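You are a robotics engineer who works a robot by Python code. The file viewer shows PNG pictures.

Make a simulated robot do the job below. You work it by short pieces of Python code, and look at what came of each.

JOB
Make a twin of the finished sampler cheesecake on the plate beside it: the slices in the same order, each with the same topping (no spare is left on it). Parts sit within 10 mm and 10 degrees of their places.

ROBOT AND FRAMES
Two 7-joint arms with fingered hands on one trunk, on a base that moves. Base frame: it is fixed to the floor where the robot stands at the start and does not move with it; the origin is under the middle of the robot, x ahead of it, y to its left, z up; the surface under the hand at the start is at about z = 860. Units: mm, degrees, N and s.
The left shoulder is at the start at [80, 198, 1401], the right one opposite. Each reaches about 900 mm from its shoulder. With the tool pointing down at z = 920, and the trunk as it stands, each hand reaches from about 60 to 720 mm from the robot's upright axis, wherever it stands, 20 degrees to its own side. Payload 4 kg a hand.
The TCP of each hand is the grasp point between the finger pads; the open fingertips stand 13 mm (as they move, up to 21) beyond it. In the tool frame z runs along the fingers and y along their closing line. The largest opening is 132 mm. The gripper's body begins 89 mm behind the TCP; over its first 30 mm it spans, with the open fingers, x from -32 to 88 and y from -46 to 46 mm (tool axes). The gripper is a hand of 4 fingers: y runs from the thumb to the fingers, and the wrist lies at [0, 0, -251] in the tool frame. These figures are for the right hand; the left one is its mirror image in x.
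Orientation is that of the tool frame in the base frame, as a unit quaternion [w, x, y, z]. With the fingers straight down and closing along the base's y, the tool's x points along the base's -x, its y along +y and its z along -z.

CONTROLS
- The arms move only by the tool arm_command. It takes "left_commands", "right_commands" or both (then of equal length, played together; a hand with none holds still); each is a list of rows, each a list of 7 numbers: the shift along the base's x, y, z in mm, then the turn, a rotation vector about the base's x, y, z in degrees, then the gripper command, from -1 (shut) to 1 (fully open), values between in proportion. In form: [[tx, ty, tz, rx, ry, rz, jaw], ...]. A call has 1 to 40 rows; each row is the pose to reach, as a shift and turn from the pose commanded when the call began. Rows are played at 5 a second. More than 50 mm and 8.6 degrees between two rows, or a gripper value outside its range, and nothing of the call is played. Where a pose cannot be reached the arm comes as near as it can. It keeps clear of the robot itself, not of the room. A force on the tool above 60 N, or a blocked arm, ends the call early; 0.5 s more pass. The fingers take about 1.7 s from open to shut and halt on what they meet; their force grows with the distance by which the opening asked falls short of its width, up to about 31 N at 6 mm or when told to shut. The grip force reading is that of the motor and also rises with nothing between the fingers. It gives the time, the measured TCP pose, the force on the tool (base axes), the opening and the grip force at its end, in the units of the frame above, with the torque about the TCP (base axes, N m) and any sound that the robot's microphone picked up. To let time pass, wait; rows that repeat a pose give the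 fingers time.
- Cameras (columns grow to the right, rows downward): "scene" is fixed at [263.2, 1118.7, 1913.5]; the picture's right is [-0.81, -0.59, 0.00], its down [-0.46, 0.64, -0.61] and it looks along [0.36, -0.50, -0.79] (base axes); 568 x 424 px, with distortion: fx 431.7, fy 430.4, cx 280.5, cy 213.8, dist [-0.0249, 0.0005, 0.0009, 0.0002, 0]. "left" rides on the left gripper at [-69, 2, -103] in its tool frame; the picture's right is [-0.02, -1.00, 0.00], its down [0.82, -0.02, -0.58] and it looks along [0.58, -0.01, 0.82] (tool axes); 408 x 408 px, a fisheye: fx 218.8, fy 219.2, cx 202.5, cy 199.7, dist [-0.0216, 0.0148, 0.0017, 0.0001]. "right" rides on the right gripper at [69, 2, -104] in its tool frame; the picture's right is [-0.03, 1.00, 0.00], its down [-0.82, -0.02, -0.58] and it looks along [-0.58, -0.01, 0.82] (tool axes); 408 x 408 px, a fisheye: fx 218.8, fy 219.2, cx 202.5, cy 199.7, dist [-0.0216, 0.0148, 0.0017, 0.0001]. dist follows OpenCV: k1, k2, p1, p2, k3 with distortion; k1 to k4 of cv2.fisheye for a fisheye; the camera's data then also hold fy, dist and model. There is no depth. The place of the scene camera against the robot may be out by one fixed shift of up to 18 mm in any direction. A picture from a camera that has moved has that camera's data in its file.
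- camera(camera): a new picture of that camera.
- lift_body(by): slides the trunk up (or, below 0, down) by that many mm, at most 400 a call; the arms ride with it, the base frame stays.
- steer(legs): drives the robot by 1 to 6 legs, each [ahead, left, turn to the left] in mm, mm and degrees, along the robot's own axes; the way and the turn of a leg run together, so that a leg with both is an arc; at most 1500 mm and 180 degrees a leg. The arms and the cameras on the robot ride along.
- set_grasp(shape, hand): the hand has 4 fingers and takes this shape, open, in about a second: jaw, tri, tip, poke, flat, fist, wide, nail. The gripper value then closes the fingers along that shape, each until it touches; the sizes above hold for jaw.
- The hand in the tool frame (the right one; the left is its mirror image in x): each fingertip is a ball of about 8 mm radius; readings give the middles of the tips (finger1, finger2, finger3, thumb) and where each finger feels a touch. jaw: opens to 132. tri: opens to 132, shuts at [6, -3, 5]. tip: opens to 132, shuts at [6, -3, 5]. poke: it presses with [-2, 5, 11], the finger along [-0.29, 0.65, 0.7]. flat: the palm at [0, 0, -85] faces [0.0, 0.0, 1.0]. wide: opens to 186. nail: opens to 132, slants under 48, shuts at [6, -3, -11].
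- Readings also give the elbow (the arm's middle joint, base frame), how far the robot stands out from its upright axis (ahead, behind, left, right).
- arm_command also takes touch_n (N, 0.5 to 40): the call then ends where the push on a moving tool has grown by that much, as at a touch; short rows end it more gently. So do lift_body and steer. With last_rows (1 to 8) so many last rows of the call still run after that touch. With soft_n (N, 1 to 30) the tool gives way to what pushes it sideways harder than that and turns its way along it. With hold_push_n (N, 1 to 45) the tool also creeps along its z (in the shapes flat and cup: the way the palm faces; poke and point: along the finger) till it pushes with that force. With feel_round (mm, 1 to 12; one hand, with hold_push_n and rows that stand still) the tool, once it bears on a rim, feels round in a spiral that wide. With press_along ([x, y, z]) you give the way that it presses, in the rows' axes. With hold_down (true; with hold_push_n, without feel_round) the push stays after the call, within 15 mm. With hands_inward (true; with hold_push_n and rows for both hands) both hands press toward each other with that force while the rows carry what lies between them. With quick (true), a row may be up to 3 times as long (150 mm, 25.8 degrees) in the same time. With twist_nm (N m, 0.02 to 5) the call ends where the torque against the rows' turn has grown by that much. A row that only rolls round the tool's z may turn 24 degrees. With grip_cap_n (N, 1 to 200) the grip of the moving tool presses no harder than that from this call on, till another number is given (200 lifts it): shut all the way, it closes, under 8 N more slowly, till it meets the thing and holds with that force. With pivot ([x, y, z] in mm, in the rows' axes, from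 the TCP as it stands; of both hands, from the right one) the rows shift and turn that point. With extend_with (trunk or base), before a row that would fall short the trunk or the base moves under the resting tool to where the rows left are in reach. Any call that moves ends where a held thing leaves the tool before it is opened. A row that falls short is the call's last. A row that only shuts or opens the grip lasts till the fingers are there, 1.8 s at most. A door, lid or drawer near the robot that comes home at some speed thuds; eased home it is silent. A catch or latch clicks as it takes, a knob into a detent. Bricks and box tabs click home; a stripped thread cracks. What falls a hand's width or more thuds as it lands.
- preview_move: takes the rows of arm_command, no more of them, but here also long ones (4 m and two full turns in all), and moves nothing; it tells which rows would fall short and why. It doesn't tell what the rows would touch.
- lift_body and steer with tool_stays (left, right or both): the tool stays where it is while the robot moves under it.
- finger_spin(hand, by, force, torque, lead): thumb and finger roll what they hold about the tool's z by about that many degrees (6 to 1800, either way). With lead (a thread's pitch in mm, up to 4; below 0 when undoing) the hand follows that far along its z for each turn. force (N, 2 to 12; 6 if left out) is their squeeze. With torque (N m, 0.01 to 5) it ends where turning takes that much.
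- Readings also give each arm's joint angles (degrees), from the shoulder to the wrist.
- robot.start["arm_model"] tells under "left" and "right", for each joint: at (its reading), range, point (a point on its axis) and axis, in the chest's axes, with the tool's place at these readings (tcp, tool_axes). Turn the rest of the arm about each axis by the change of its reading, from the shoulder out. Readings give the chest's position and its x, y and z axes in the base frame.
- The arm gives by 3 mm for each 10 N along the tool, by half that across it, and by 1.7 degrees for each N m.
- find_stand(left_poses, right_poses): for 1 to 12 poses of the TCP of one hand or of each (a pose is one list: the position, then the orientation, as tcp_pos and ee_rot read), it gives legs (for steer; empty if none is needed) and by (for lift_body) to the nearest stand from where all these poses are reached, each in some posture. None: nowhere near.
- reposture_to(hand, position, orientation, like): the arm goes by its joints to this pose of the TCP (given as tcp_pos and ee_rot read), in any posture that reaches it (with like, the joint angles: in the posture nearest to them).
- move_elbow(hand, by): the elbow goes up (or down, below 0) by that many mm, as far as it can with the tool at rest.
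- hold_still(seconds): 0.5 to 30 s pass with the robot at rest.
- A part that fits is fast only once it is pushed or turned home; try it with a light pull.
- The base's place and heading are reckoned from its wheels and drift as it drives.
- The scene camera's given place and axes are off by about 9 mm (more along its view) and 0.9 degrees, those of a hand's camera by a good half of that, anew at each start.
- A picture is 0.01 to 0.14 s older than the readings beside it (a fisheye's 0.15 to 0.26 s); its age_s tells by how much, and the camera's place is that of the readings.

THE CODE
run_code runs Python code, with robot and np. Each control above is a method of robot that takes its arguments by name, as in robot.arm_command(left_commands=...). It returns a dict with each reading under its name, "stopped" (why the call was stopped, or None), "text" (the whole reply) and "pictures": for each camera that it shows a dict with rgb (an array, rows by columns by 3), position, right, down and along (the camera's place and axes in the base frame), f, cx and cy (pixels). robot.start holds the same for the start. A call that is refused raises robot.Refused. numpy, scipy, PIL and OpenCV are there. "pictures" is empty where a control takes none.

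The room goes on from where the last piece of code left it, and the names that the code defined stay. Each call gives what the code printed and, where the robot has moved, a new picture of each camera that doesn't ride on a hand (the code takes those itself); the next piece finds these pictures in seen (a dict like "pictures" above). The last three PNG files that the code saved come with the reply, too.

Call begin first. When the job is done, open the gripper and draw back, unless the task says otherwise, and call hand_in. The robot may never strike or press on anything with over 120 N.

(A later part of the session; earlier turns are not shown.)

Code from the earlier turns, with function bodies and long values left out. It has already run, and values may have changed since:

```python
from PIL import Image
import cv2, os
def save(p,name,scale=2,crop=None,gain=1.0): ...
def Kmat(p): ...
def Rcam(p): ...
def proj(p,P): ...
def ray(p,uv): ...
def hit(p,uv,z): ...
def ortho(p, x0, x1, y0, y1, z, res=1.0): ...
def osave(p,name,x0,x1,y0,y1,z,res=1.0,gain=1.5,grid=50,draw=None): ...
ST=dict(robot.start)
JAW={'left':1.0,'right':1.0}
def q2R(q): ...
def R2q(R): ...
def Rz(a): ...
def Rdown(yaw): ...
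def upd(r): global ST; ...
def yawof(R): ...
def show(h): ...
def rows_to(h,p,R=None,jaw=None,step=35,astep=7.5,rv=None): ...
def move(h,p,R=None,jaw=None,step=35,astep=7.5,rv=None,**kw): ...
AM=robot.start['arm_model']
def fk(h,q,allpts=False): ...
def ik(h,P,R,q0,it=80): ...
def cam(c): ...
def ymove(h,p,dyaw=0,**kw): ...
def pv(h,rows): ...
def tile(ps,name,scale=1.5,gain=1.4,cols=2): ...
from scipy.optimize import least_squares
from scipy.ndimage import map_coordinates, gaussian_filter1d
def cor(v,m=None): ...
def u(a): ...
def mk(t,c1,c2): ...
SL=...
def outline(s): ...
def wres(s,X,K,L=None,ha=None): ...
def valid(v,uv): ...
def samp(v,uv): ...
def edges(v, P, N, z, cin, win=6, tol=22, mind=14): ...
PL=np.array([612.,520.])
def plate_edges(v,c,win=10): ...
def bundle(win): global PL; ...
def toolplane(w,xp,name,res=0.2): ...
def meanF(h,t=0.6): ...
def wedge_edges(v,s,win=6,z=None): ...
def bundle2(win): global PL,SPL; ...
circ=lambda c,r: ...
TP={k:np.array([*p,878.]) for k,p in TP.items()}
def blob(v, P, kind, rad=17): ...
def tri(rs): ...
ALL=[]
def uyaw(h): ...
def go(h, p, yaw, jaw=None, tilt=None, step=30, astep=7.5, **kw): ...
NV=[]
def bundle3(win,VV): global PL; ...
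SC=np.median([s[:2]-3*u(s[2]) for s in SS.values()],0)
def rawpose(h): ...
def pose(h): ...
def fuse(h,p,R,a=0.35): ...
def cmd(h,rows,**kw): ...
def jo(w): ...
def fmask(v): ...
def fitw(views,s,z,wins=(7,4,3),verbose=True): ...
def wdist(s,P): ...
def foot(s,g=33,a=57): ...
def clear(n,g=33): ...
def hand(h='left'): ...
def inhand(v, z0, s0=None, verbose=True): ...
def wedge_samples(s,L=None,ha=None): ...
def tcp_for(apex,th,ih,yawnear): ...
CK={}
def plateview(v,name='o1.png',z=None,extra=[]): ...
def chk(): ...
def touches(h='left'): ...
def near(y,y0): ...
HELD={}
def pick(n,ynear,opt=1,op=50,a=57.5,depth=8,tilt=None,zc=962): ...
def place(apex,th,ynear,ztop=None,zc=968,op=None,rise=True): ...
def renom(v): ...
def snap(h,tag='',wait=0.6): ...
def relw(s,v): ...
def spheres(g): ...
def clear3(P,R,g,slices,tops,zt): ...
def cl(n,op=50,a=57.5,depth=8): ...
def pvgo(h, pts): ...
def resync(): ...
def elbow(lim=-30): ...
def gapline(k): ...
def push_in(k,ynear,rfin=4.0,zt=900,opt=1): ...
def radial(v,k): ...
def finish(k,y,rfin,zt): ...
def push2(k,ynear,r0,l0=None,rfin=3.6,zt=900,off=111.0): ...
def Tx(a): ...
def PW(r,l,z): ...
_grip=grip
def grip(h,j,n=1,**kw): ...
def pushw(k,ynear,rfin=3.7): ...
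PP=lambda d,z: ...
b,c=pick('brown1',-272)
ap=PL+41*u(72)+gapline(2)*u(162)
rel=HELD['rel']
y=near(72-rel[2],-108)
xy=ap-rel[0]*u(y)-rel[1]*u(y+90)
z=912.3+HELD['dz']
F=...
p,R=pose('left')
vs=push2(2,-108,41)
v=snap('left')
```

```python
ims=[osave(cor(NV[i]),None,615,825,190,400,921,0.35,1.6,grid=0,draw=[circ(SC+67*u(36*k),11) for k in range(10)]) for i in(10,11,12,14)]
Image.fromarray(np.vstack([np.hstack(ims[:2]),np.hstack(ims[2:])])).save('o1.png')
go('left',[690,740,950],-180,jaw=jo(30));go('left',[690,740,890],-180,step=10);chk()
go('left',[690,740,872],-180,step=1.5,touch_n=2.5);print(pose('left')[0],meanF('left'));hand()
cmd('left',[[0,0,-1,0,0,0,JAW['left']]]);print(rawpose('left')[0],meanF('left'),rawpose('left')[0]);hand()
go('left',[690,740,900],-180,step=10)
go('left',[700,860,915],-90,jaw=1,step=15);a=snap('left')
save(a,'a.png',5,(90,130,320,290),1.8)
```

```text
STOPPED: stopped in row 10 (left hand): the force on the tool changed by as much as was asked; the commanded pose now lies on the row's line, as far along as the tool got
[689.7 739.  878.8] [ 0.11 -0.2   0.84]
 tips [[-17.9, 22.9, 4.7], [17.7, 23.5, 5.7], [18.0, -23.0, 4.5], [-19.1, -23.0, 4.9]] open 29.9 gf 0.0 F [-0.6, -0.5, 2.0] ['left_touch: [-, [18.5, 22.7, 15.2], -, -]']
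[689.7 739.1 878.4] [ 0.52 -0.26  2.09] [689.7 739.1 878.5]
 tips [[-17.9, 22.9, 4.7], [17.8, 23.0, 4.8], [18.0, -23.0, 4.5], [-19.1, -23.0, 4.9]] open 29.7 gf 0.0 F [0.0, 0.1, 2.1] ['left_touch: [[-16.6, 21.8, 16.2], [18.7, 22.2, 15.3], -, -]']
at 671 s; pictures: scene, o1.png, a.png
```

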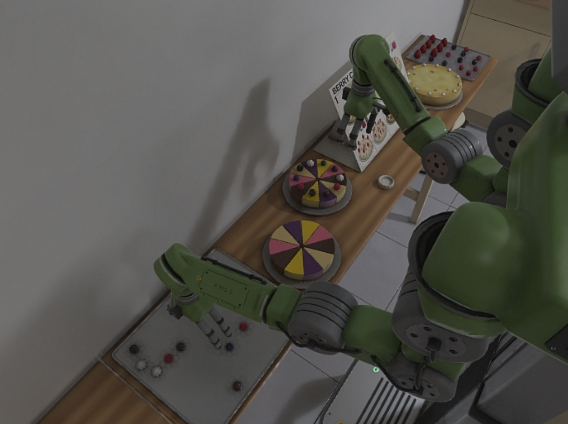

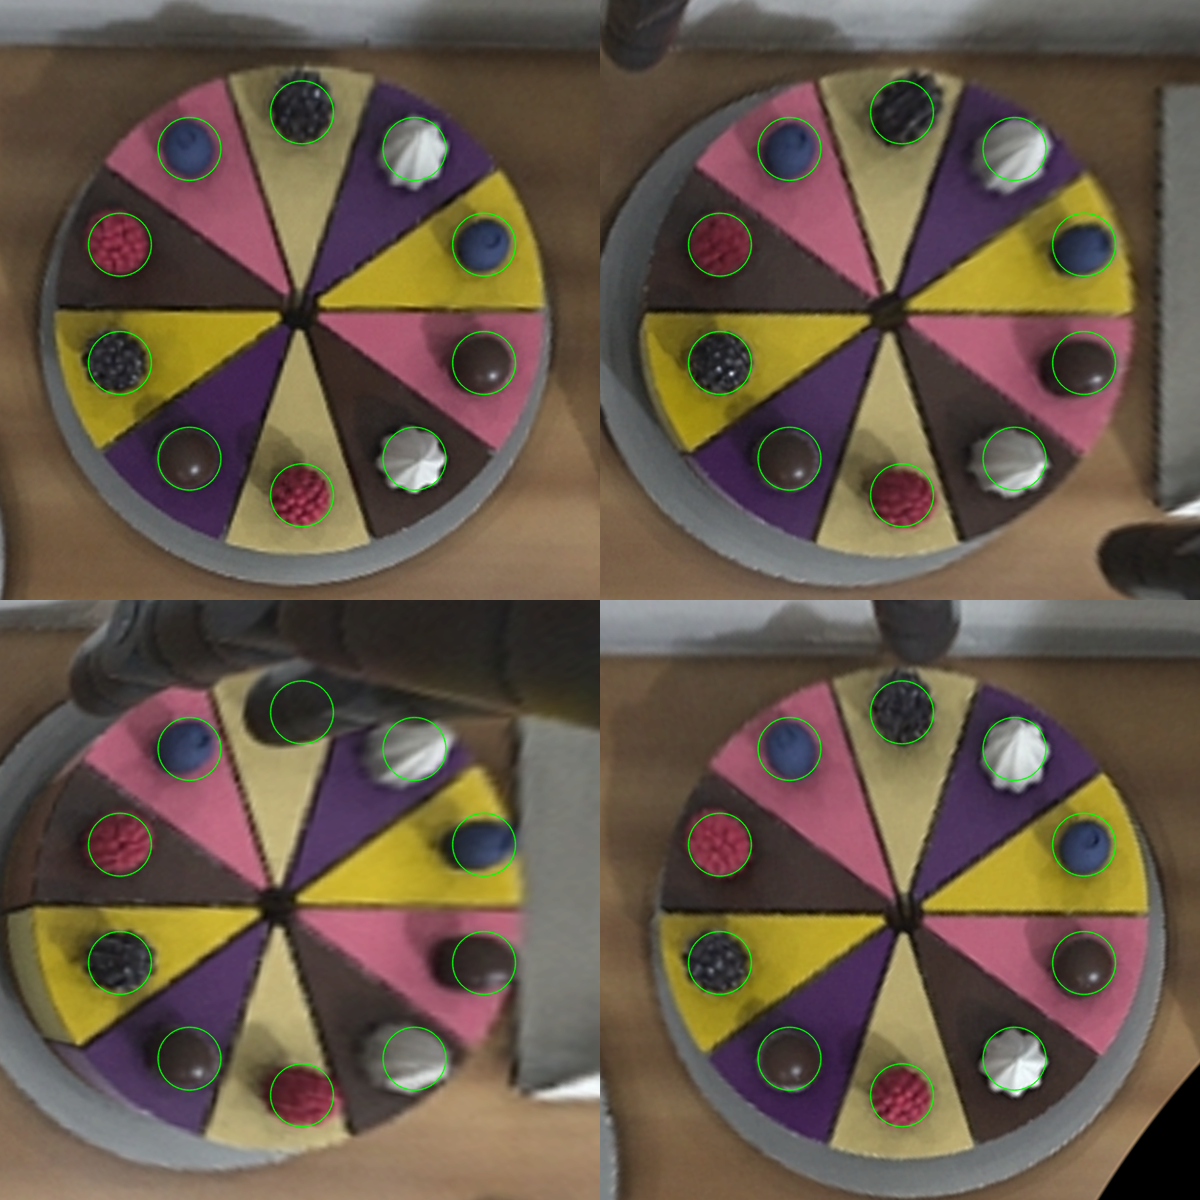

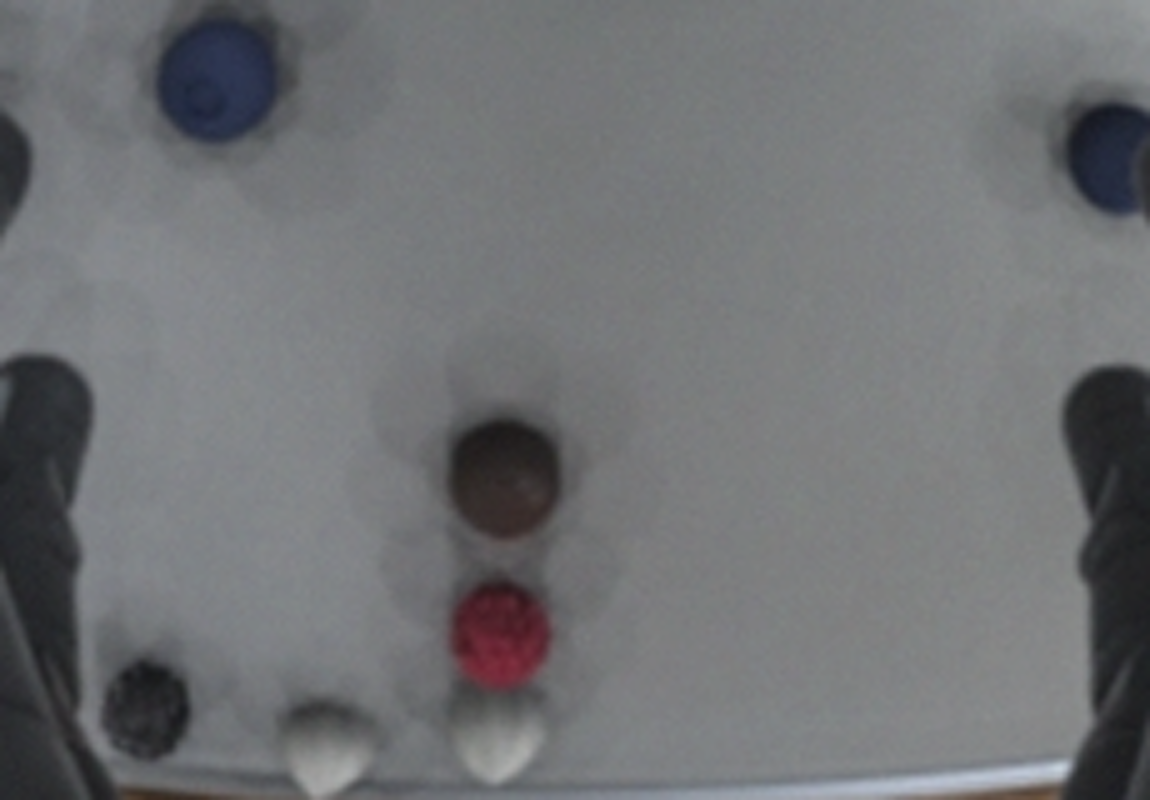

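```python
ZC={'rasp':10,'black':12,'choc':8.5,'blue':8,'mer':5}
RAD={'rasp':10.5,'black':11,'choc':10.5,'blue':9,'mer':11.5}
def fitc(v,P,rad,win=5):
    w=cor(v);P=np.array(P,float)
    for it in range(4):
        d=P-w['position'];d/=np.linalg.norm(d);a=np.cross(d,[1,0,0]);a/=np.linalg.norm(a);b=np.cross(d,a)
        rs=np.arange(max(3,rad-win),rad+win,0.2);E=[]
        for an in np.arange(0,360,7.5):
            n=a*np.cos(np.radians(an))+b*np.sin(np.radians(an));uv=proj(w,P+rs[:,None]*n)
            if not valid(w,uv).all():continue
            c=samp(w,uv);c=np.c_[c.mean(1),2*(c[:,0]-c[:,1]),2*(c[:,2]-c[:,1])]
            g=np.linalg.norm(gaussian_filter1d(c,3,axis=0,order=1),axis=1)*np.exp(-0.5*((rs-rad)/(win*1.2))**2)
            E.append(rs[np.argmax(g)]*u(an))
        if len(E)<12:return None,None,None
        E=np.array(E)
        r=least_squares(lambda x:np.r_[np.linalg.norm(E-x[:2],axis=1)-x[2],(x[2]-rad)*2],[0,0,rad],loss='cauchy',f_scale=0.6)
        q=P+r.x[0]*a+r.x[1]*b-w['position'];P=w['position']+q*(P[2]-w['position'][2])/q[2]
        win=max(3,win-1)
    return P,r.x[2],np.median(np.abs(r.fun))
def crop(v,P,rad=None,half=22,res=0.15,gain=1.8):
    return osave(cor(v),None,P[0]-half,P[0]+half,P[1]-half,P[1]+half,P[2],res,gain,grid=0,draw=[circ(P[:2],rad)] if rad else None)[:290,:290]
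for k in TP: TP[k][2]=864.7+ZC[k[:-1]]
TV={};ims=[]
for grp,c,y in[(['rasp2','blue2'],(615,826),-180),(['choc2'],(545,915),-180),(['choc1','rasp1'],(711,944),-90),(['mer1','mer2'],(733,1005),-90),(['black1'],(775,997),-90),(['black2','blue1'],(765,850),-90)]:
    p=np.array(c)-69*u(y);go('left',[*p,930],y,jaw=jo(80) if c[0]>750 else 1);chk();v=snap('left')
    for k in grp:
        P,r,e=fitc(v,TP[k],RAD[k[:-1]],7);print(k,P.round(1),round(r,1),round(e,2),'was',TP[k].round(1));TP[k]=P;TV[k]=v;ims.append(crop(v,P,r))
Image.fromarray(np.vstack([np.hstack(ims[:5]),np.hstack(ims[5:])])).save('o1.png')
```

```text
rasp2 [616.9 795.8 874.7] 10.3 0.18 was [617.  796.1 874.7]
blue2 [612.6 856.3 872.7] 9.1 0.11 was [612.5 855.8 872.7]
choc2 [540.5 917.  873.2] 10.1 0.22 was [540.2 918.3 873.2]
choc1 [711.5 925.5 873.2] 10.2 0.15 was [710.6 924.3 873.2]
rasp1 [712.8 963.7 874.7] 10.2 0.12 was [711.9 962.1 874.7]
mer1 [ 755.8 1011.8  869.7] 10.9 0.45 was [ 751.5 1006.8  869.7]
mer2 [ 714.8 1003.4  869.7] 11.3 0.47 was [713.  999.5 869.7]
black1 [796.6 995.8 876.7] 10.7 0.3 was [800.1 997.2 876.7]
black2 [799.8 853.3 876.7] 10.7 0.36 was [799.7 852.9 876.7]
blue1 [752.  847.7 872.7] 9.1 0.13 was [750.3 846.6 872.7]
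at 687 s; pictures: scene, o1.png
```

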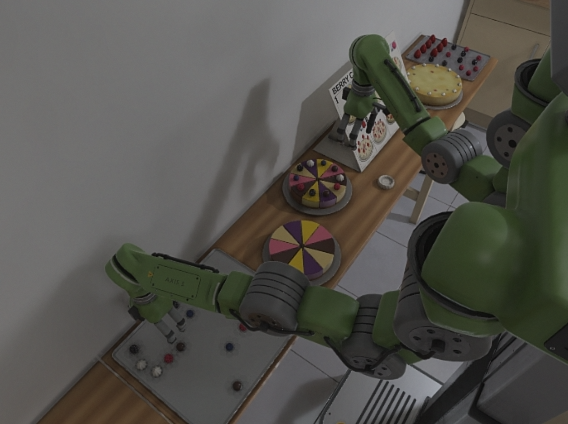

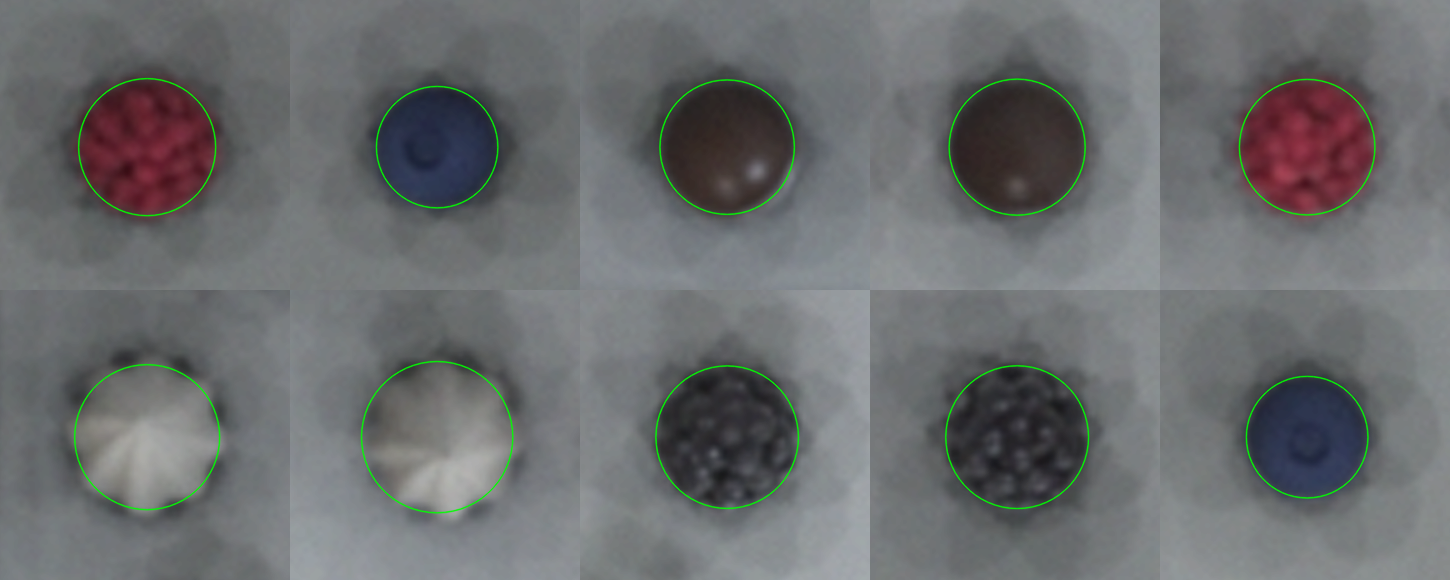

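```python
go('left',[690,760,940],-180,jaw=jo(20));go('left',[690,740,890],-180,step=10);chk()
for op in(20,10,1):
    grip('left',jo(op),3)
    go('left',[690,740,874],-180,step=1.5,touch_n=2.5);F=meanF('left');print(op,rawpose('left')[0],F,touches())
    go('left',[690,740,888],-180,step=5)
go('left',[660,760,930],-230,jaw=jo(32))
```

```text
STOPPED: stopped in row 9 (left hand): the force on the tool changed by as much as was asked; the commanded pose now lies on the row's line, as far along as the tool got
20 [690.5 740.4 879. ] [0.45 0.21 0.27] left_touch: [[-17.4, 16.8, 14.9], [19.2, 16.5, 15.2], -, -]
STOPPED: stopped in row 8 (left hand): the force on the tool changed by as much as was asked; the commanded pose now lies on the row's line, as far along as the tool got
10 [690.  740.2 879.3] [ 0.26 -0.1  -0.18] None
STOPPED: stopped in row 9 (left hand): the force on the tool changed by as much as was asked; the commanded pose now lies on the row's line, as far along as the tool got
1 [690.7 740.4 877.9] [ 0.37 -0.17  1.22] None
at 707 s; pictures: scene
```

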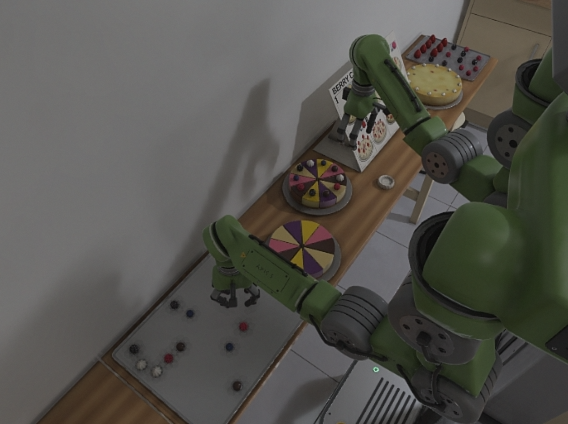

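```python
grip=_grip
def ttcp(xy,y,side):
    # side -1: the pair on the camera's side holds; +1: the far pair
    return np.array(xy[:2])+side*18*u(y)
def tool_xy(v,P): return ((P-v['tcp'])@v['Rt'])
n='rasp2';y=-270;side=-1;xy=ttcp(TP[n],y,side)
go('left',[*xy,930],y,jaw=jo(34));chk();go('left',[*xy,905],y,step=10);chk()
a=snap('left');P,r,e=fitc(a,TP[n],RAD['rasp']);print(P,r,e,tool_xy(a,P))
go('left',[*xy,880.5],y,step=3,touch_n=2.5);chk();b=snap('left');hand();P,r,e=fitc(b,TP[n],RAD['rasp'],3);print(P,r,e,P is not None and tool_xy(b,P))
def zoom(vs,name,box=(130,110,280,240),scale=5,gain=1.8):
    ims=[np.clip(cv2.resize(v['rgb'][box[1]:box[3],box[0]:box[2]],None,fx=scale,fy=scale,interpolation=cv2.INTER_CUBIC)*float(gain),0,255).astype(np.uint8) for v in vs]
    Image.fromarray(np.hstack(ims)).save(name)
zoom([a,b],'t.png')
```

```text
[617.51095017 795.89916549 874.7       ] 10.244054430586587 0.06272589697769781 [-18.70866108  -1.07332434  30.34179902]
 tips [[-18.7, 24.9, 5.5], [17.9, 25.5, 4.9], [17.9, -25.2, 4.8], [-19.4, -25.1, 5.0]] open 32.7 gf 0.1 F [-0.2, -0.1, 0.2] []
[616.93956849 794.91485922 874.7       ] 10.302959096043736 0.19862310867998634 [-16.7564743   -0.77620571   6.09463898]
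at 713 s; pictures: scene, t.png
```

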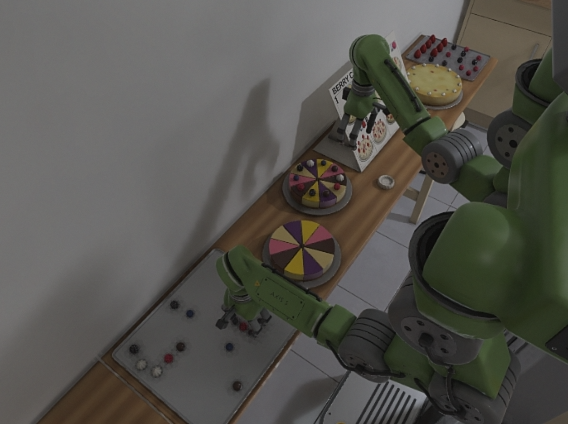

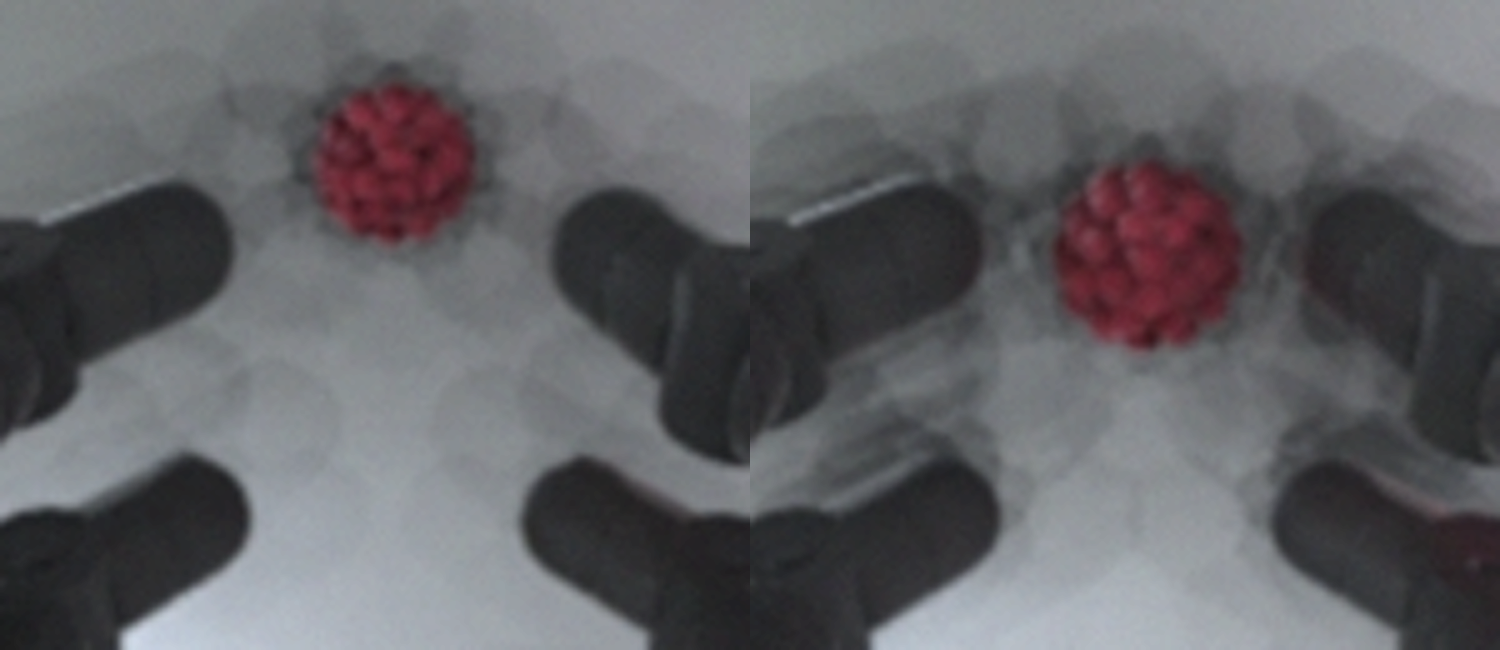

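```python
def close_soft(cap):
    grip('left',-1,grip_cap_n=cap)
    for i in range(8):
        grip('left',-1,3)
        if ST['left_finger_force']>0.75*cap and touches():break
    grip('left',-1,3);hand()
close_soft(3);c=snap('left');p,R=pose('left');zg=p[2]
go('left',p+[0,0,8],y,step=3);hand();d=snap('left')
zoom([c,d],'t.png')
```

```text
tips [[-17.4, 15.8, 5.9], [17.9, 7.4, 5.4], [18.2, -6.3, 4.1], [-18.9, -18.0, 5.4]] open 11.4 gf 2.7 F [-0.3, 0.7, 0.6] ['left_touch: [[-17.8, 9.2, 5.9], -, -, [-19.3, -10.4, 4.5]]']
 tips [[-17.4, 15.8, 5.9], [17.9, 7.4, 5.4], [18.2, -6.3, 4.1], [-18.9, -18.0, 5.4]] open 11.4 gf 3.0 F [-0.5, -0.2, 0.5] ['left_touch: [[-17.5, 9.6, 4.9], -, -, [-19.2, -11.3, 4.7]]']
at 718 s; pictures: scene, t.png
```

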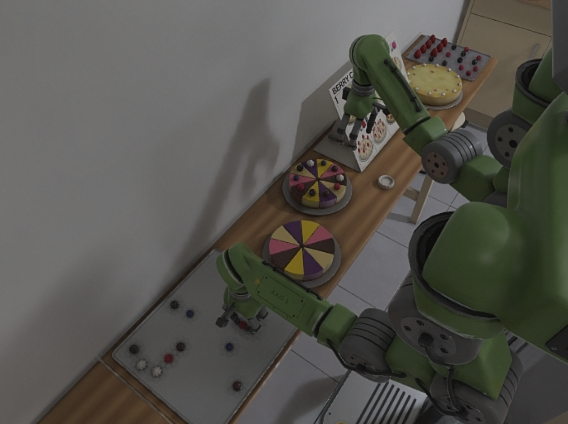

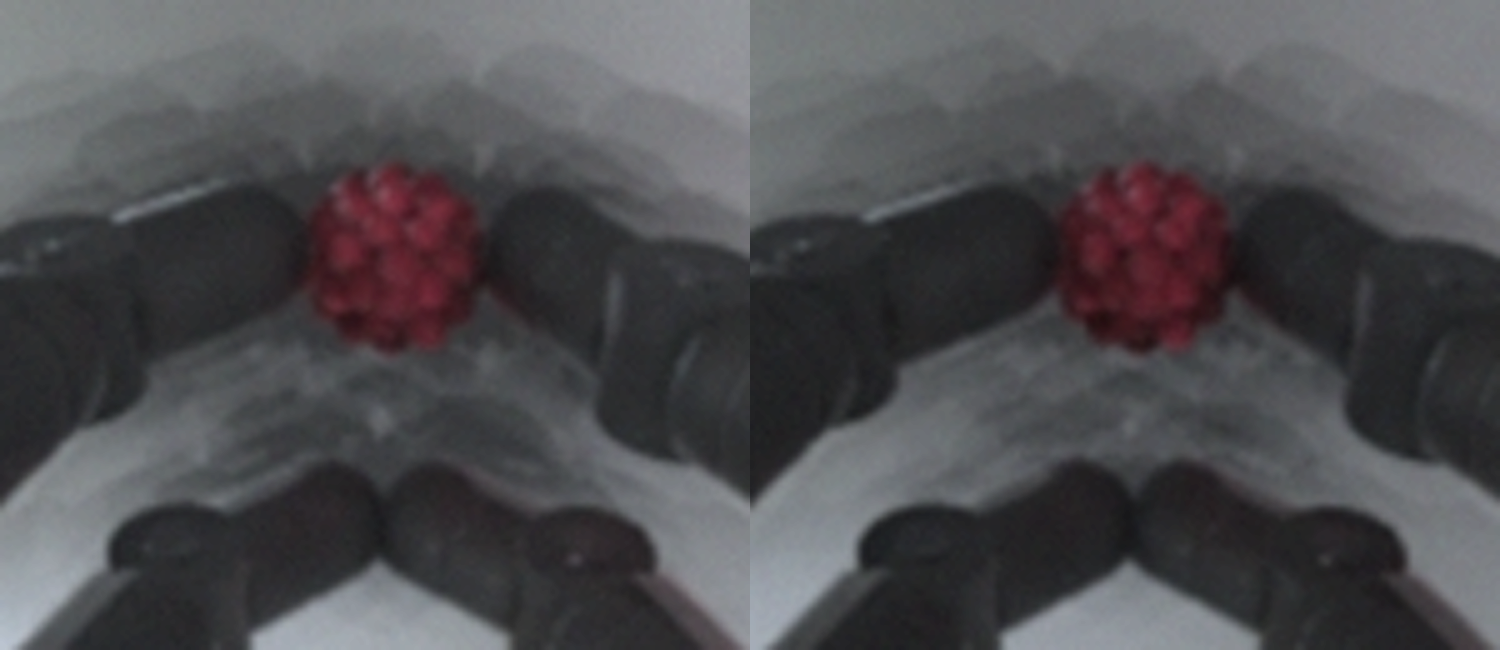

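```python
CT={}
def tplace(n,k,y,side,zg,off=(0,0),tilt=None,op=None):
    kind=n[:-1];tgt=PL+67*u(36*k)
    xy=ttcp(tgt,y,side)-off[0]*u(y+180)-off[1]*u(y+90);z=zg+47.6
    p,_=pose('left');y0=uyaw('left')
    go('left',[p[0],p[1],925],y0,step=10);chk();go('left',[p[0],p[1],968],y0,step=15);chk()
    mid=(p[:2]+xy)/2;d=mid-[249,779]
    if np.linalg.norm(d)<365: mid=np.array([249,779])+d*365/np.linalg.norm(d)
    go('left',[*mid,968],(y0+y)/2,step=22);chk();go('left',[*xy,965],y,step=22);chk()
    go('left',[*xy,z+8],y,step=8);chk();a=snap('left');hand()
    assert touches()
    go('left',[*xy,z-0.3],y,step=1.2,touch_n=2.2);F=meanF('left');print('z',pose('left')[0][2]-z,F);b=snap('left')
    w=op or 2*RAD[kind]+7
    cmd('left',[[0,0,0,0,0,0,jo(x)] for x in(2*RAD[kind]-4,2*RAD[kind],w,w,w)]);hand();c=snap('left')
    p,_=pose('left');go('left',p+[0,0,27],y,step=4);chk()
    go('left',[*(tgt-69*u(y)),975],y,step=20,jaw=jo(70));chk();v=snap('left')
    P,r,e=fitc(v,np.r_[tgt,912.3+ZC[kind]],RAD[kind]);CT[n]=P;del TP[n]
    print(n,'err',(P[:2]-tgt).round(1),round(r,1),round(e,2))
    zoom([a,b,c],'t.png',scale=3.4) if side<0 else zoom([a,b,c],'t.png',box=(130,150,280,280),scale=3.4)
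    osave(cor(v),'o1.png',510,730,420,640,921,0.33,1.6,grid=0,draw=[circ(PL+67*u(36*j),11) for j in range(10)])
    return v
v=tplace('rasp2',5,-270,-1,zg,off=(0,-1.0));show('left')
```

```text
tips [[-17.4, 15.8, 5.9], [17.9, 7.4, 5.4], [18.2, -6.3, 4.1], [-18.9, -18.0, 5.4]] open 11.3 gf 2.8 F [-0.2, -0.1, -0.5] ['left_touch: [[-18.2, 9.6, 5.0], -, -, [-18.6, -10.6, 5.2]]']
z -0.5747882400921753 [ 0.41  0.09 -0.19]
 tips [[-18.1, 21.3, 5.7], [17.9, 21.4, 4.6], [18.5, -21.1, 4.6], [-18.4, -22.6, 4.8]] open 27.7 gf 0.1 F [-0.4, 0.5, 0.3] []
rasp2 err [0.5 0.8] 10.2 0.11
left p [552.7 462.  974.9] yaw 89.9 z [-0.001  0.003 -1.   ] F [0.4, 0.3, 0.8] open 69.1 gf 0.1 q [-46.7, -13.6, 87.3, 23.9, 41.2, -120.7, -92.3] elb [339.4, 684.9, 1221.0]
at 736 s; pictures: scene, t.png, o1.png
```

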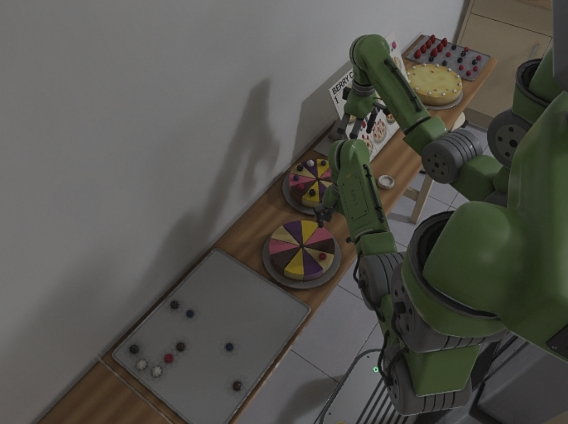

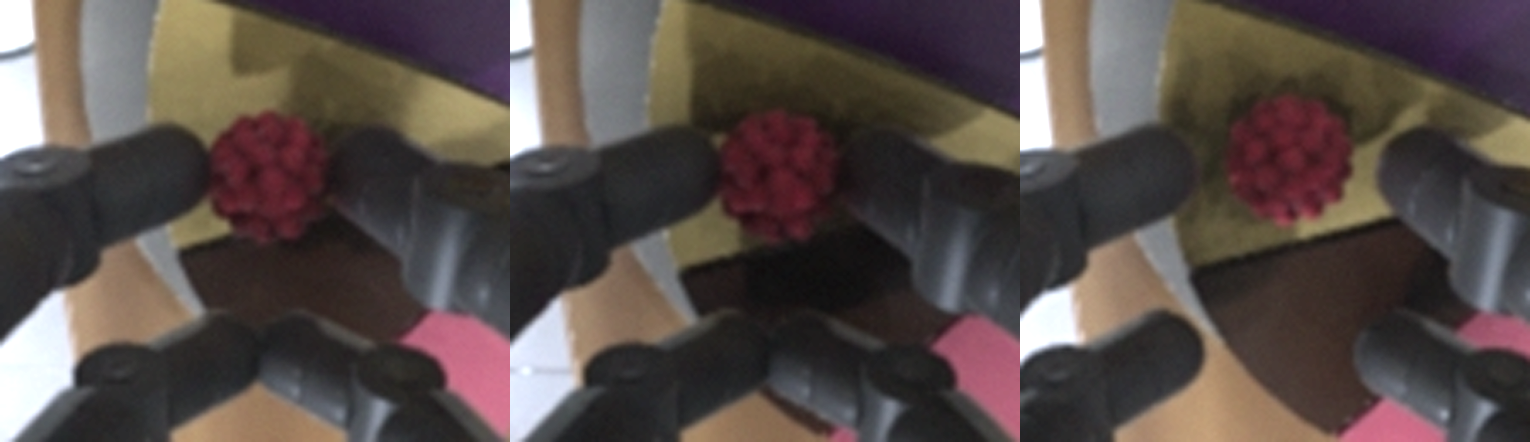

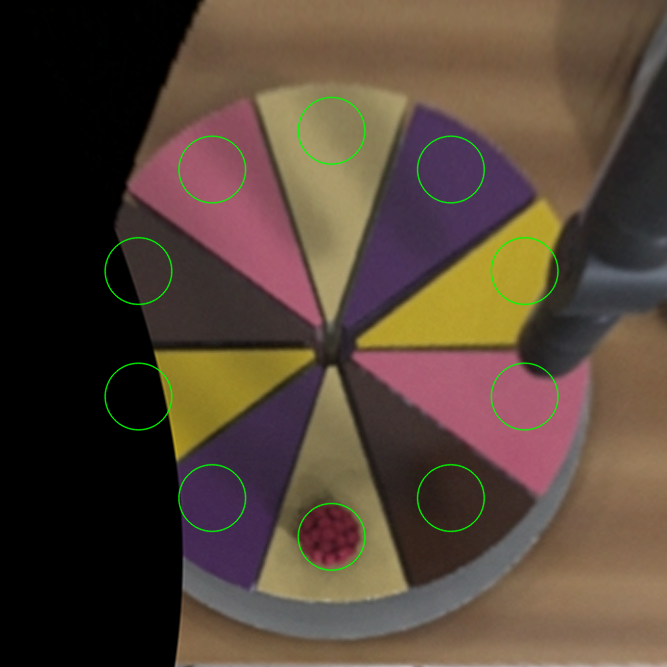

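```python
TP0={'rasp2':np.array([616.9,795.8,874.7])};TP0.update({k:v.copy() for k,v in TP.items()})
def topview(v,P,half=16,res=0.1):
    # view along the ray, turned like the map
    im=ortho(cor(v),P[0]-half,P[0]+half,P[1]-half,P[1]+half,P[2],res).astype(float)[:318,:318]
    c=im[80:240,80:240];return np.clip(im*230/np.percentile(c,99.5),0,255).astype(np.uint8)
go('left',[553,462,945],-270);v=snap('left');P,r,e=fitc(v,CT['rasp2'],10.3);go('left',[553,470,975],-270)
Image.fromarray(np.hstack([topview(TV['rasp2'],TP0['rasp2']),topview(v,P),topview(TV['rasp1'],TP0['rasp1'])])).save('o1.png')
print(TV['rasp2']['position']-TP0['rasp2'],v['position']-P)
```

```text
[ -2.4470085   28.50419614 158.70070741] [ -2.49694518  -0.58442012 125.65414869]
at 738 s; pictures: scene, o1.png
```

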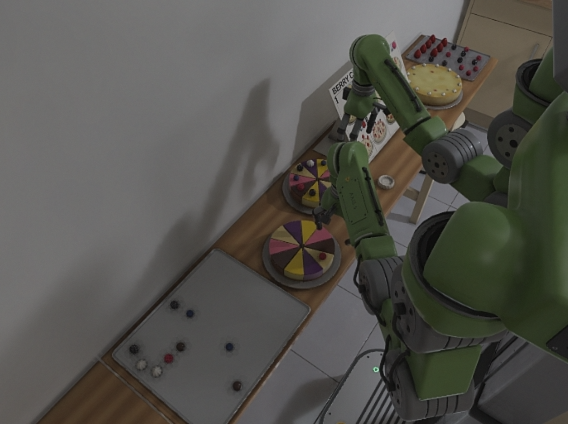

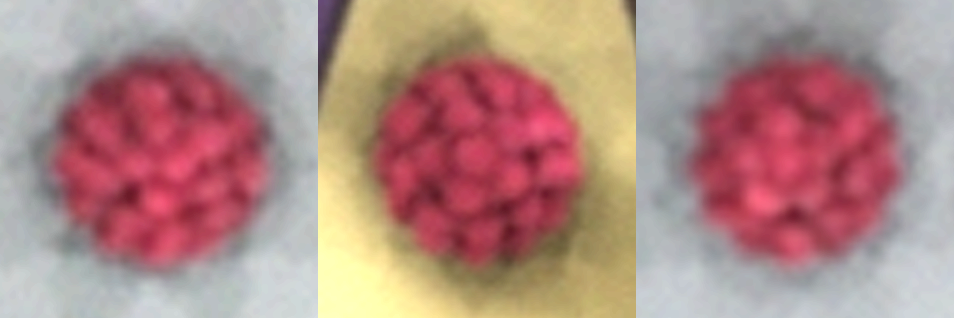

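```python
def enh(v,c=None,half=26,scale=7):
    im=v['rgb'].astype(float)
    if c is None:
        m=(im[...,0]>1.6*im[...,1])&(im[...,0]>40)&(im[...,2]<0.6*im[...,0]);m[:130]=0;m[190:]=0;m[:,:180]=0;m[:,240:]=0
        c=np.argwhere(m).mean(0)[::-1]
    x,y=np.round(c).astype(int);g=im[y-half:y+half,x-half:x+half,0];cc=g[half-12:half+12,half-12:half+12]
    lo,hi=np.percentile(cc,[1,99.5]);g=np.clip((g-lo*0.7)/(hi-lo*0.7),0,1)*255
    return cv2.resize(g,None,fx=scale,fy=scale,interpolation=cv2.INTER_CUBIC).clip(0,255).astype(np.uint8)
Image.fromarray(np.hstack([enh(b),enh(d),enh(ALL[-4]),enh(ALL[-3])])).save('o1.png')
```

```text
at 738 s; pictures: o1.png
```

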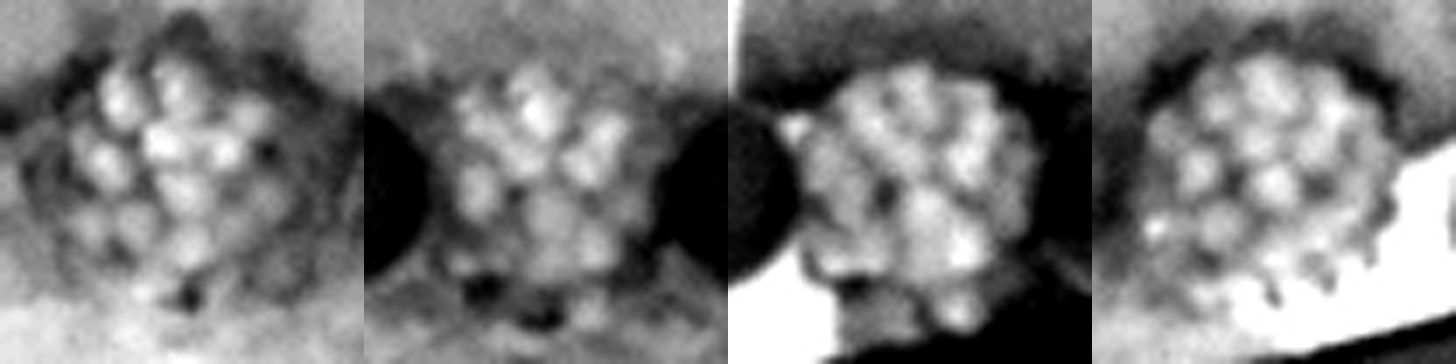

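```python
def clt(xy,z,y,side,g,tops,skip=None,tilt=None):
    R=Rdown(y)@(np.eye(3) if tilt is None else tilt);P=np.r_[xy[:2],z-5]-R@np.array([side*18,0,5])
    o=clear3(P,R,g,{},{k:v for k,v in tops.items() if k!=skip},900)
    return o,round(849-max(P[0]+50,(P+R@[-92,0,-100])[0]+10))
TRAD={'black':12.5,'mer':12,'rasp':10.8,'choc':10.5,'blue':9.2}
def tpick(n,y,side=-1,cap=3,zg=880.3,extra=12):
    kind=n[:-1];op=2*RAD[kind]+extra
    print('clear',clt(TP[n],zg,y,side,op/2+8,TP,n))
    p,_=pose('left');y0=uyaw('left');xy=ttcp(TP[n],y,side)
    if p[2]<965 and p[1]<700: go('left',[p[0],p[1],970],y0);chk()
    if p[1]<700:
        mid=(p[:2]+xy)/2;d=mid-[249,779]
        if np.linalg.norm(d)<365: mid=np.array([249,779])+d*365/np.linalg.norm(d)
        go('left',[*mid,968],(y0+y)/2,jaw=jo(op));chk()
    go('left',[*xy,935],y,jaw=jo(op));chk();go('left',[*xy,908],y,step=10);chk()
    a=snap('left');P,r,e=fitc(a,TP[n],RAD[kind],4)
    if P is not None:
        print('hover',tool_xy(a,P).round(1),round(r,1),round(e,2))
        if e<0.6 and np.linalg.norm(P-TP[n])<3: TP[n]=(TP[n]+P)/2;xy=ttcp(TP[n],y,side)
    go('left',[*xy,zg+5],y,step=4,touch_n=2.5);chk();go('left',[*xy,zg],y,step=1.5,touch_n=2.5)
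    b=snap('left');P,r,e=fitc(b,TP[n],RAD[kind],3);print('down',P is not None and tool_xy(b,P).round(1),r,e,touches())
    return a,b
def tclose(cap=3):
    y=uyaw('left');close_soft(cap);c=snap('left');p,R=pose('left')
    go('left',p+[0,0,8],y,step=3);hand();d=snap('left')
    return c,d,p[2]
a,b=tpick('choc2',-126);show('left');zoom([a,b],'t.png')
```

```text
clear ([('blue2', 43.6), ('choc1', 101.5), ('rasp1', 108.9), ('mer2', 127.6)], 248)
STOPPED: stopped in row 7 (left hand): the arm was blocked (arm near the robot's body); the commanded pose is now the measured one
Traceback (most recent call last):
  File "code72", line 28, in <module>
    a,b=tpick('choc2',-126);show('left');zoom([a,b],'t.png')
        ~~~~~^^^^^^^^^^^^^^
  File "code72", line 16, in tpick
    go('left',[*xy,935],y,jaw=jo(op));chk();go('left',[*xy,908],y,step=10);chk()
                                      ~~~^^
  File "code24", line 3, in chk
    if ST['stopped']: raise RuntimeError(ST['stopped'])
                      ^^^^^^^^^^^^^^^^^^^^^^^^^^^^^^^^^
RuntimeError: stopped in row 7 (left hand): the arm was blocked (arm near the robot's body); the commanded pose is now the measured one
at 743 s; pictures: scene
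```

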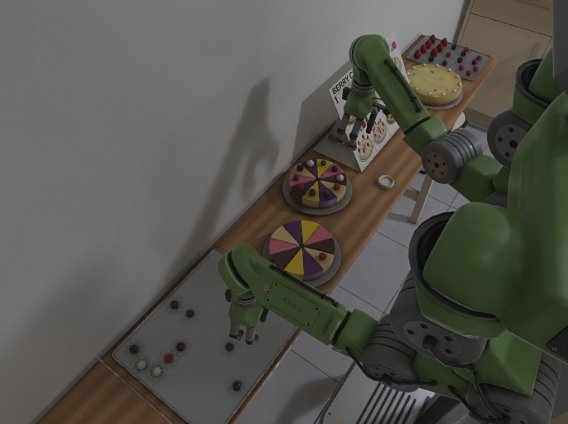

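```python
show('left');print(ST['chest position'])
upd(robot.move_elbow(hand='left',by=-70));resync();show('left')
a,b=tpick('choc2',-126);show('left');zoom([a,b],'t.png')
```

```text
left p [579.2 803.1 948.9] yaw -163.4 z [-0.002 -0.002 -1.   ] F [0.4, -0.2, 0.7] open 33.3 gf 0.0 q [4.1, -49.0, 96.3, 49.8, 41.1, -119.9, -36.9] elb [269.8, 782.0, 1201.4]
[171.9, 582.4, 1398.4]
left p [579.1 803.2 948.9] yaw -163.6 z [-0.002 -0.002 -1.   ] F [0.6, 0.0, 0.7] open 33.3 gf 0.1 q [4.1, -49.0, 96.3, 49.8, 41.1, -119.9, -36.9] elb [269.8, 782.0, 1201.4]
clear ([('blue2', 43.6), ('choc1', 101.5), ('rasp1', 108.9), ('mer2', 127.6)], 248)
STOPPED: stopped in row 2 (left hand): the arm was blocked (arm near the robot's body); the commanded pose is now the measured one
Traceback (most recent call last):
  File "code73", line 4, in <module>
    a,b=tpick('choc2',-126);show('left');zoom([a,b],'t.png')
        ~~~~~^^^^^^^^^^^^^^
  File "code72", line 16, in tpick
    go('left',[*xy,935],y,jaw=jo(op));chk();go('left',[*xy,908],y,step=10);chk()
                                      ~~~^^
  File "code24", line 3, in chk
    if ST['stopped']: raise RuntimeError(ST['stopped'])
                      ^^^^^^^^^^^^^^^^^^^^^^^^^^^^^^^^^
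RuntimeError: stopped in row 2 (left hand): the arm was blocked (arm near the robot's body); the commanded pose is now the measured one
at 745 s; pictures: scene
```

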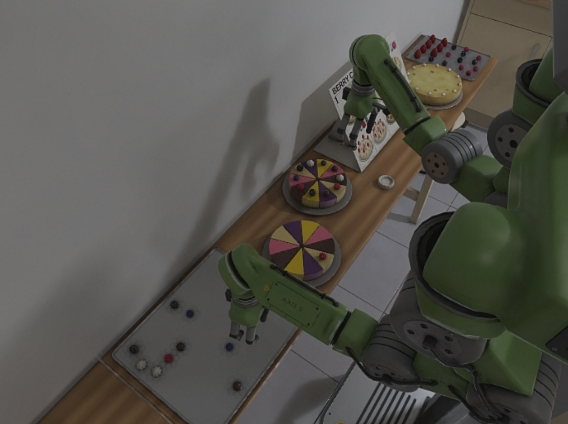

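```python
go('left',[650,820,975],-160);show('left')
r=upd(robot.move_elbow(hand='left',by=-80));resync();show('left');print(r['text'].split('\n')[-3:],ST['chest position'])
```

```text
left p [649.7 820.6 975.8] yaw -159.9 z [ 0.    -0.001 -1.   ] F [0.2, 0.2, -0.2] open 33.3 gf 0.1 q [5.9, -26.3, 92.6, 33.5, 43.5, -124.0, -32.7] elb [342.6, 789.8, 1212.8]
left p [650.1 820.7 975.6] yaw -159.9 z [ 0.001 -0.004 -1.   ] F [0.2, -0.8, -0.7] open 33.3 gf 0.0 q [5.8, -26.1, 92.4, 33.5, 43.4, -123.9, -32.7] elb [344.3, 791.2, 1215.3]
['chest position: [172.3, 582.9, 1398.4]', 'chest axes: [[1.0, 0.0034, -0.002], [-0.0034, 1.0, 0.0003], [0.002, -0.0002, 1.0]]', 'stops so far: 4'] [172.3, 582.9, 1398.4]
at 748 s; pictures: scene
```

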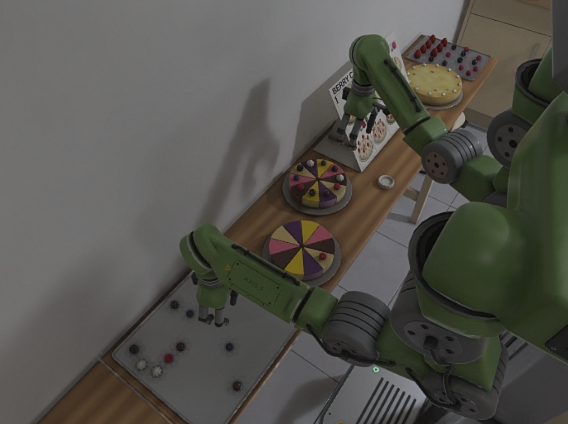

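```python
print(r['text'])
def repost(q2,z=None):
    p,R=pose('left');Ca=np.array(ST['chest axes']);Pc=Ca@(p-ST['chest position'])
    rg=AM['left']['range'][1];AM['left']['range'][1]=[q2-3.01,q2+3.01]
    q0=list(ST['left_joint angles']);q0[1]=q2;q0[2]-=25;q0[3]+=25
    q,e=ik('left',Pc,Ca@R,q0);AM['left']['range'][1]=rg;print(q.round(),e)
    assert e<2
    r=upd(robot.reposture_to(hand='left',position=[float(x) for x in p],orientation=[float(x) for x in R2q(R)],like=[float(x) for x in q]));resync();show('left')
repost(-10)
```

```text
t: 747.7
left_tcp_pos: [650.1, 820.7, 975.6]
left_ee_rot: [0.002, 0.985, 0.175, 0.0]
left_ft_force: [0.2, -0.8, -0.7]
left_torque: [0.0, 0.02, 0.03]
left_opening: 33.3
left_finger_force: 0.0
left_shape: jaw
left_fingertips: [[-18.6, 24.2, 4.9], [17.5, 23.6, 5.0], [18.7, -24.6, 5.5], [-19.1, -25.2, 4.5]]
left_joint angles: [5.8, -26.1, 92.4, 33.5, 43.4, -123.9, -32.7]
left_elbow: [344.3, 791.2, 1215.3]
right_tcp_pos: [641.4, 241.0, 1090.1]
right_ee_rot: [-0.001, 0.001, 1.0, -0.003]
right_ft_force: [-1.0, -0.2, 0.8]
right_torque: [0.02, 0.01, 0.0]
right_opening: 66.1
right_finger_force: 0.0
right_shape: jaw
right_fingertips: [[17.6, 41.1, 6.4], [-18.1, 41.5, 5.2], [-17.8, -41.0, 5.0], [17.4, -41.2, 5.2]]
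right_joint angles: [20.5, -16.2, 94.8, 37.8, 67.8, -157.2, -42.3]
right_elbow: [365.6, 341.7, 1235.0]
trunk travel left (down, up): [-807.0, 33.0]
robot x, y, heading: [170.2, 580.7, 0.3]
stands out: [541.0, 275.0, 305.0, 415.0]
chest position: [172.3, 582.9, 1398.4]
chest axes: [[1.0, 0.0034, -0.002], [-0.0034, 1.0, 0.0003], [0.002, -0.0002, 1.0]]
stops so far: 4
[   6.  -10.   53.   72.   64. -152.  -12.] 0.06635154658321178
left p [650.  820.4 975.5] yaw -159.6 z [-0.001 -0.006 -1.   ] F [0.0, 0.5, -0.7] open 33.3 gf 0.0 q [5.7, -26.1, 92.3, 33.3, 43.3, -123.7, -32.4] elb [343.1, 790.1, 1214.7]
at 749 s; pictures: scene
```

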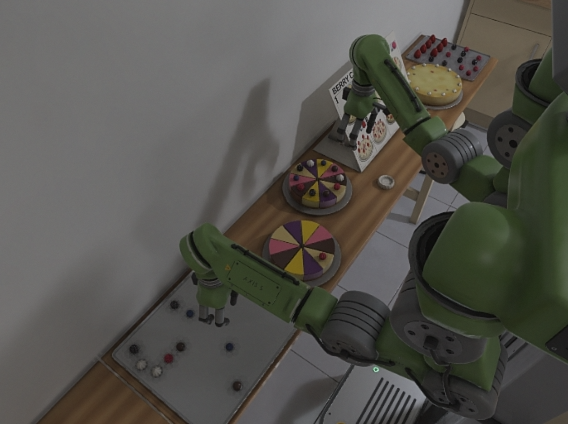

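```python
go('right',[660,240,1010],0);show('right')
upd(robot.lift_body(by=25));resync();go('left',[650,820,965],-160);show('left');print(ST['chest position'])
r=upd(robot.move_elbow(hand='left',by=-80));resync();show('left');print(ST['chest position'])
```

```text
right p [ 660.   240.1 1009.7] yaw -0.0 z [-0.     0.001 -1.   ] F [0.2, 0.5, 0.1] open 66.1 gf 0.2 q [19.7, -11.0, 73.8, 47.6, 56.3, -143.0, -53.2] elb [375.5, 339.3, 1189.3]
left p [649.6 819.7 965. ] yaw -160.1 z [ 0.001  0.    -1.   ] F [0.4, 0.1, -0.4] open 33.3 gf 0.0 q [5.4, -25.9, 88.0, 34.5, 40.2, -118.8, -35.6] elb [341.8, 790.1, 1219.8]
[172.7, 583.0, 1416.0]
left p [648.9 819.1 965.6] yaw -160.2 z [ 0.004  0.001 -1.   ] F [0.0, 0.9, 0.4] open 33.3 gf 0.2 q [5.4, -25.5, 86.6, 38.8, 43.3, -124.0, -32.5] elb [341.9, 788.2, 1200.7]
[172.5, 583.3, 1400.8]
at 753 s; pictures: scene
```

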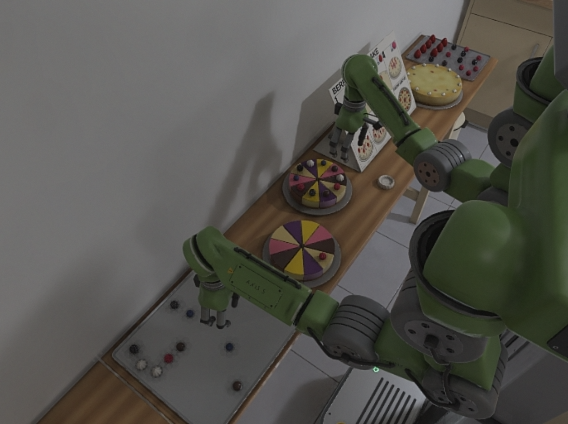

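```python
go('left',[650,830,960],-280);show('left')
go('left',[600,890,940],-265);show('left')
print(robot.preview_move(left_commands=rows_to('left',[544,899,935]))['text'].split('\n')[0])
```

```text
left p [649.7 829.8 959.9] yaw 80.0 z [-0.  0. -1.] F [-0.3, -0.2, 0.1] open 33.3 gf 0.0 q [6.8, -18.8, 69.2, 55.7, 49.8, -134.2, -147.2] elb [343.2, 793.6, 1164.2]
left p [599.9 890.4 939.8] yaw 95.0 z [-0.001 -0.    -1.   ] F [0.6, -0.4, 0.5] open 33.3 gf 0.1 q [17.3, -27.6, 69.7, 61.9, 47.6, -131.0, -144.8] elb [307.1, 799.0, 1150.7]
every row is in reach
at 758 s; pictures: scene
```

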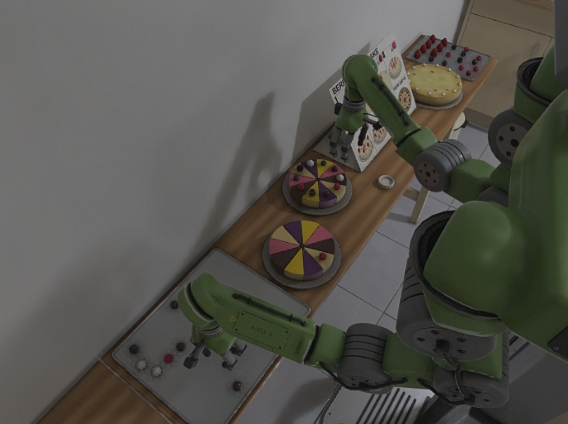

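```python
a,b=tpick('choc2',-205);show('left');zoom([a,b],'t.png')
```

```text
clear ([('blue2', 37.5), ('choc1', 105.6), ('rasp1', 108.6), ('mer2', 123.3)], 242)
hover [-19.8   0.9  34.9] 10.3 0.2
down [-19.5   0.1   6.9] 10.631678825425398 0.11485719843683206 None
left p [556.3 909.  880.1] yaw 154.8 z [ 0.    -0.002 -1.   ] F [0.5, 0.9, -0.8] open 33.3 gf 0.0 q [22.7, -36.2, 70.4, 59.8, 38.4, -115.0, -100.1] elb [271.1, 791.1, 1145.1]
at 765 s; pictures: scene, t.png
```

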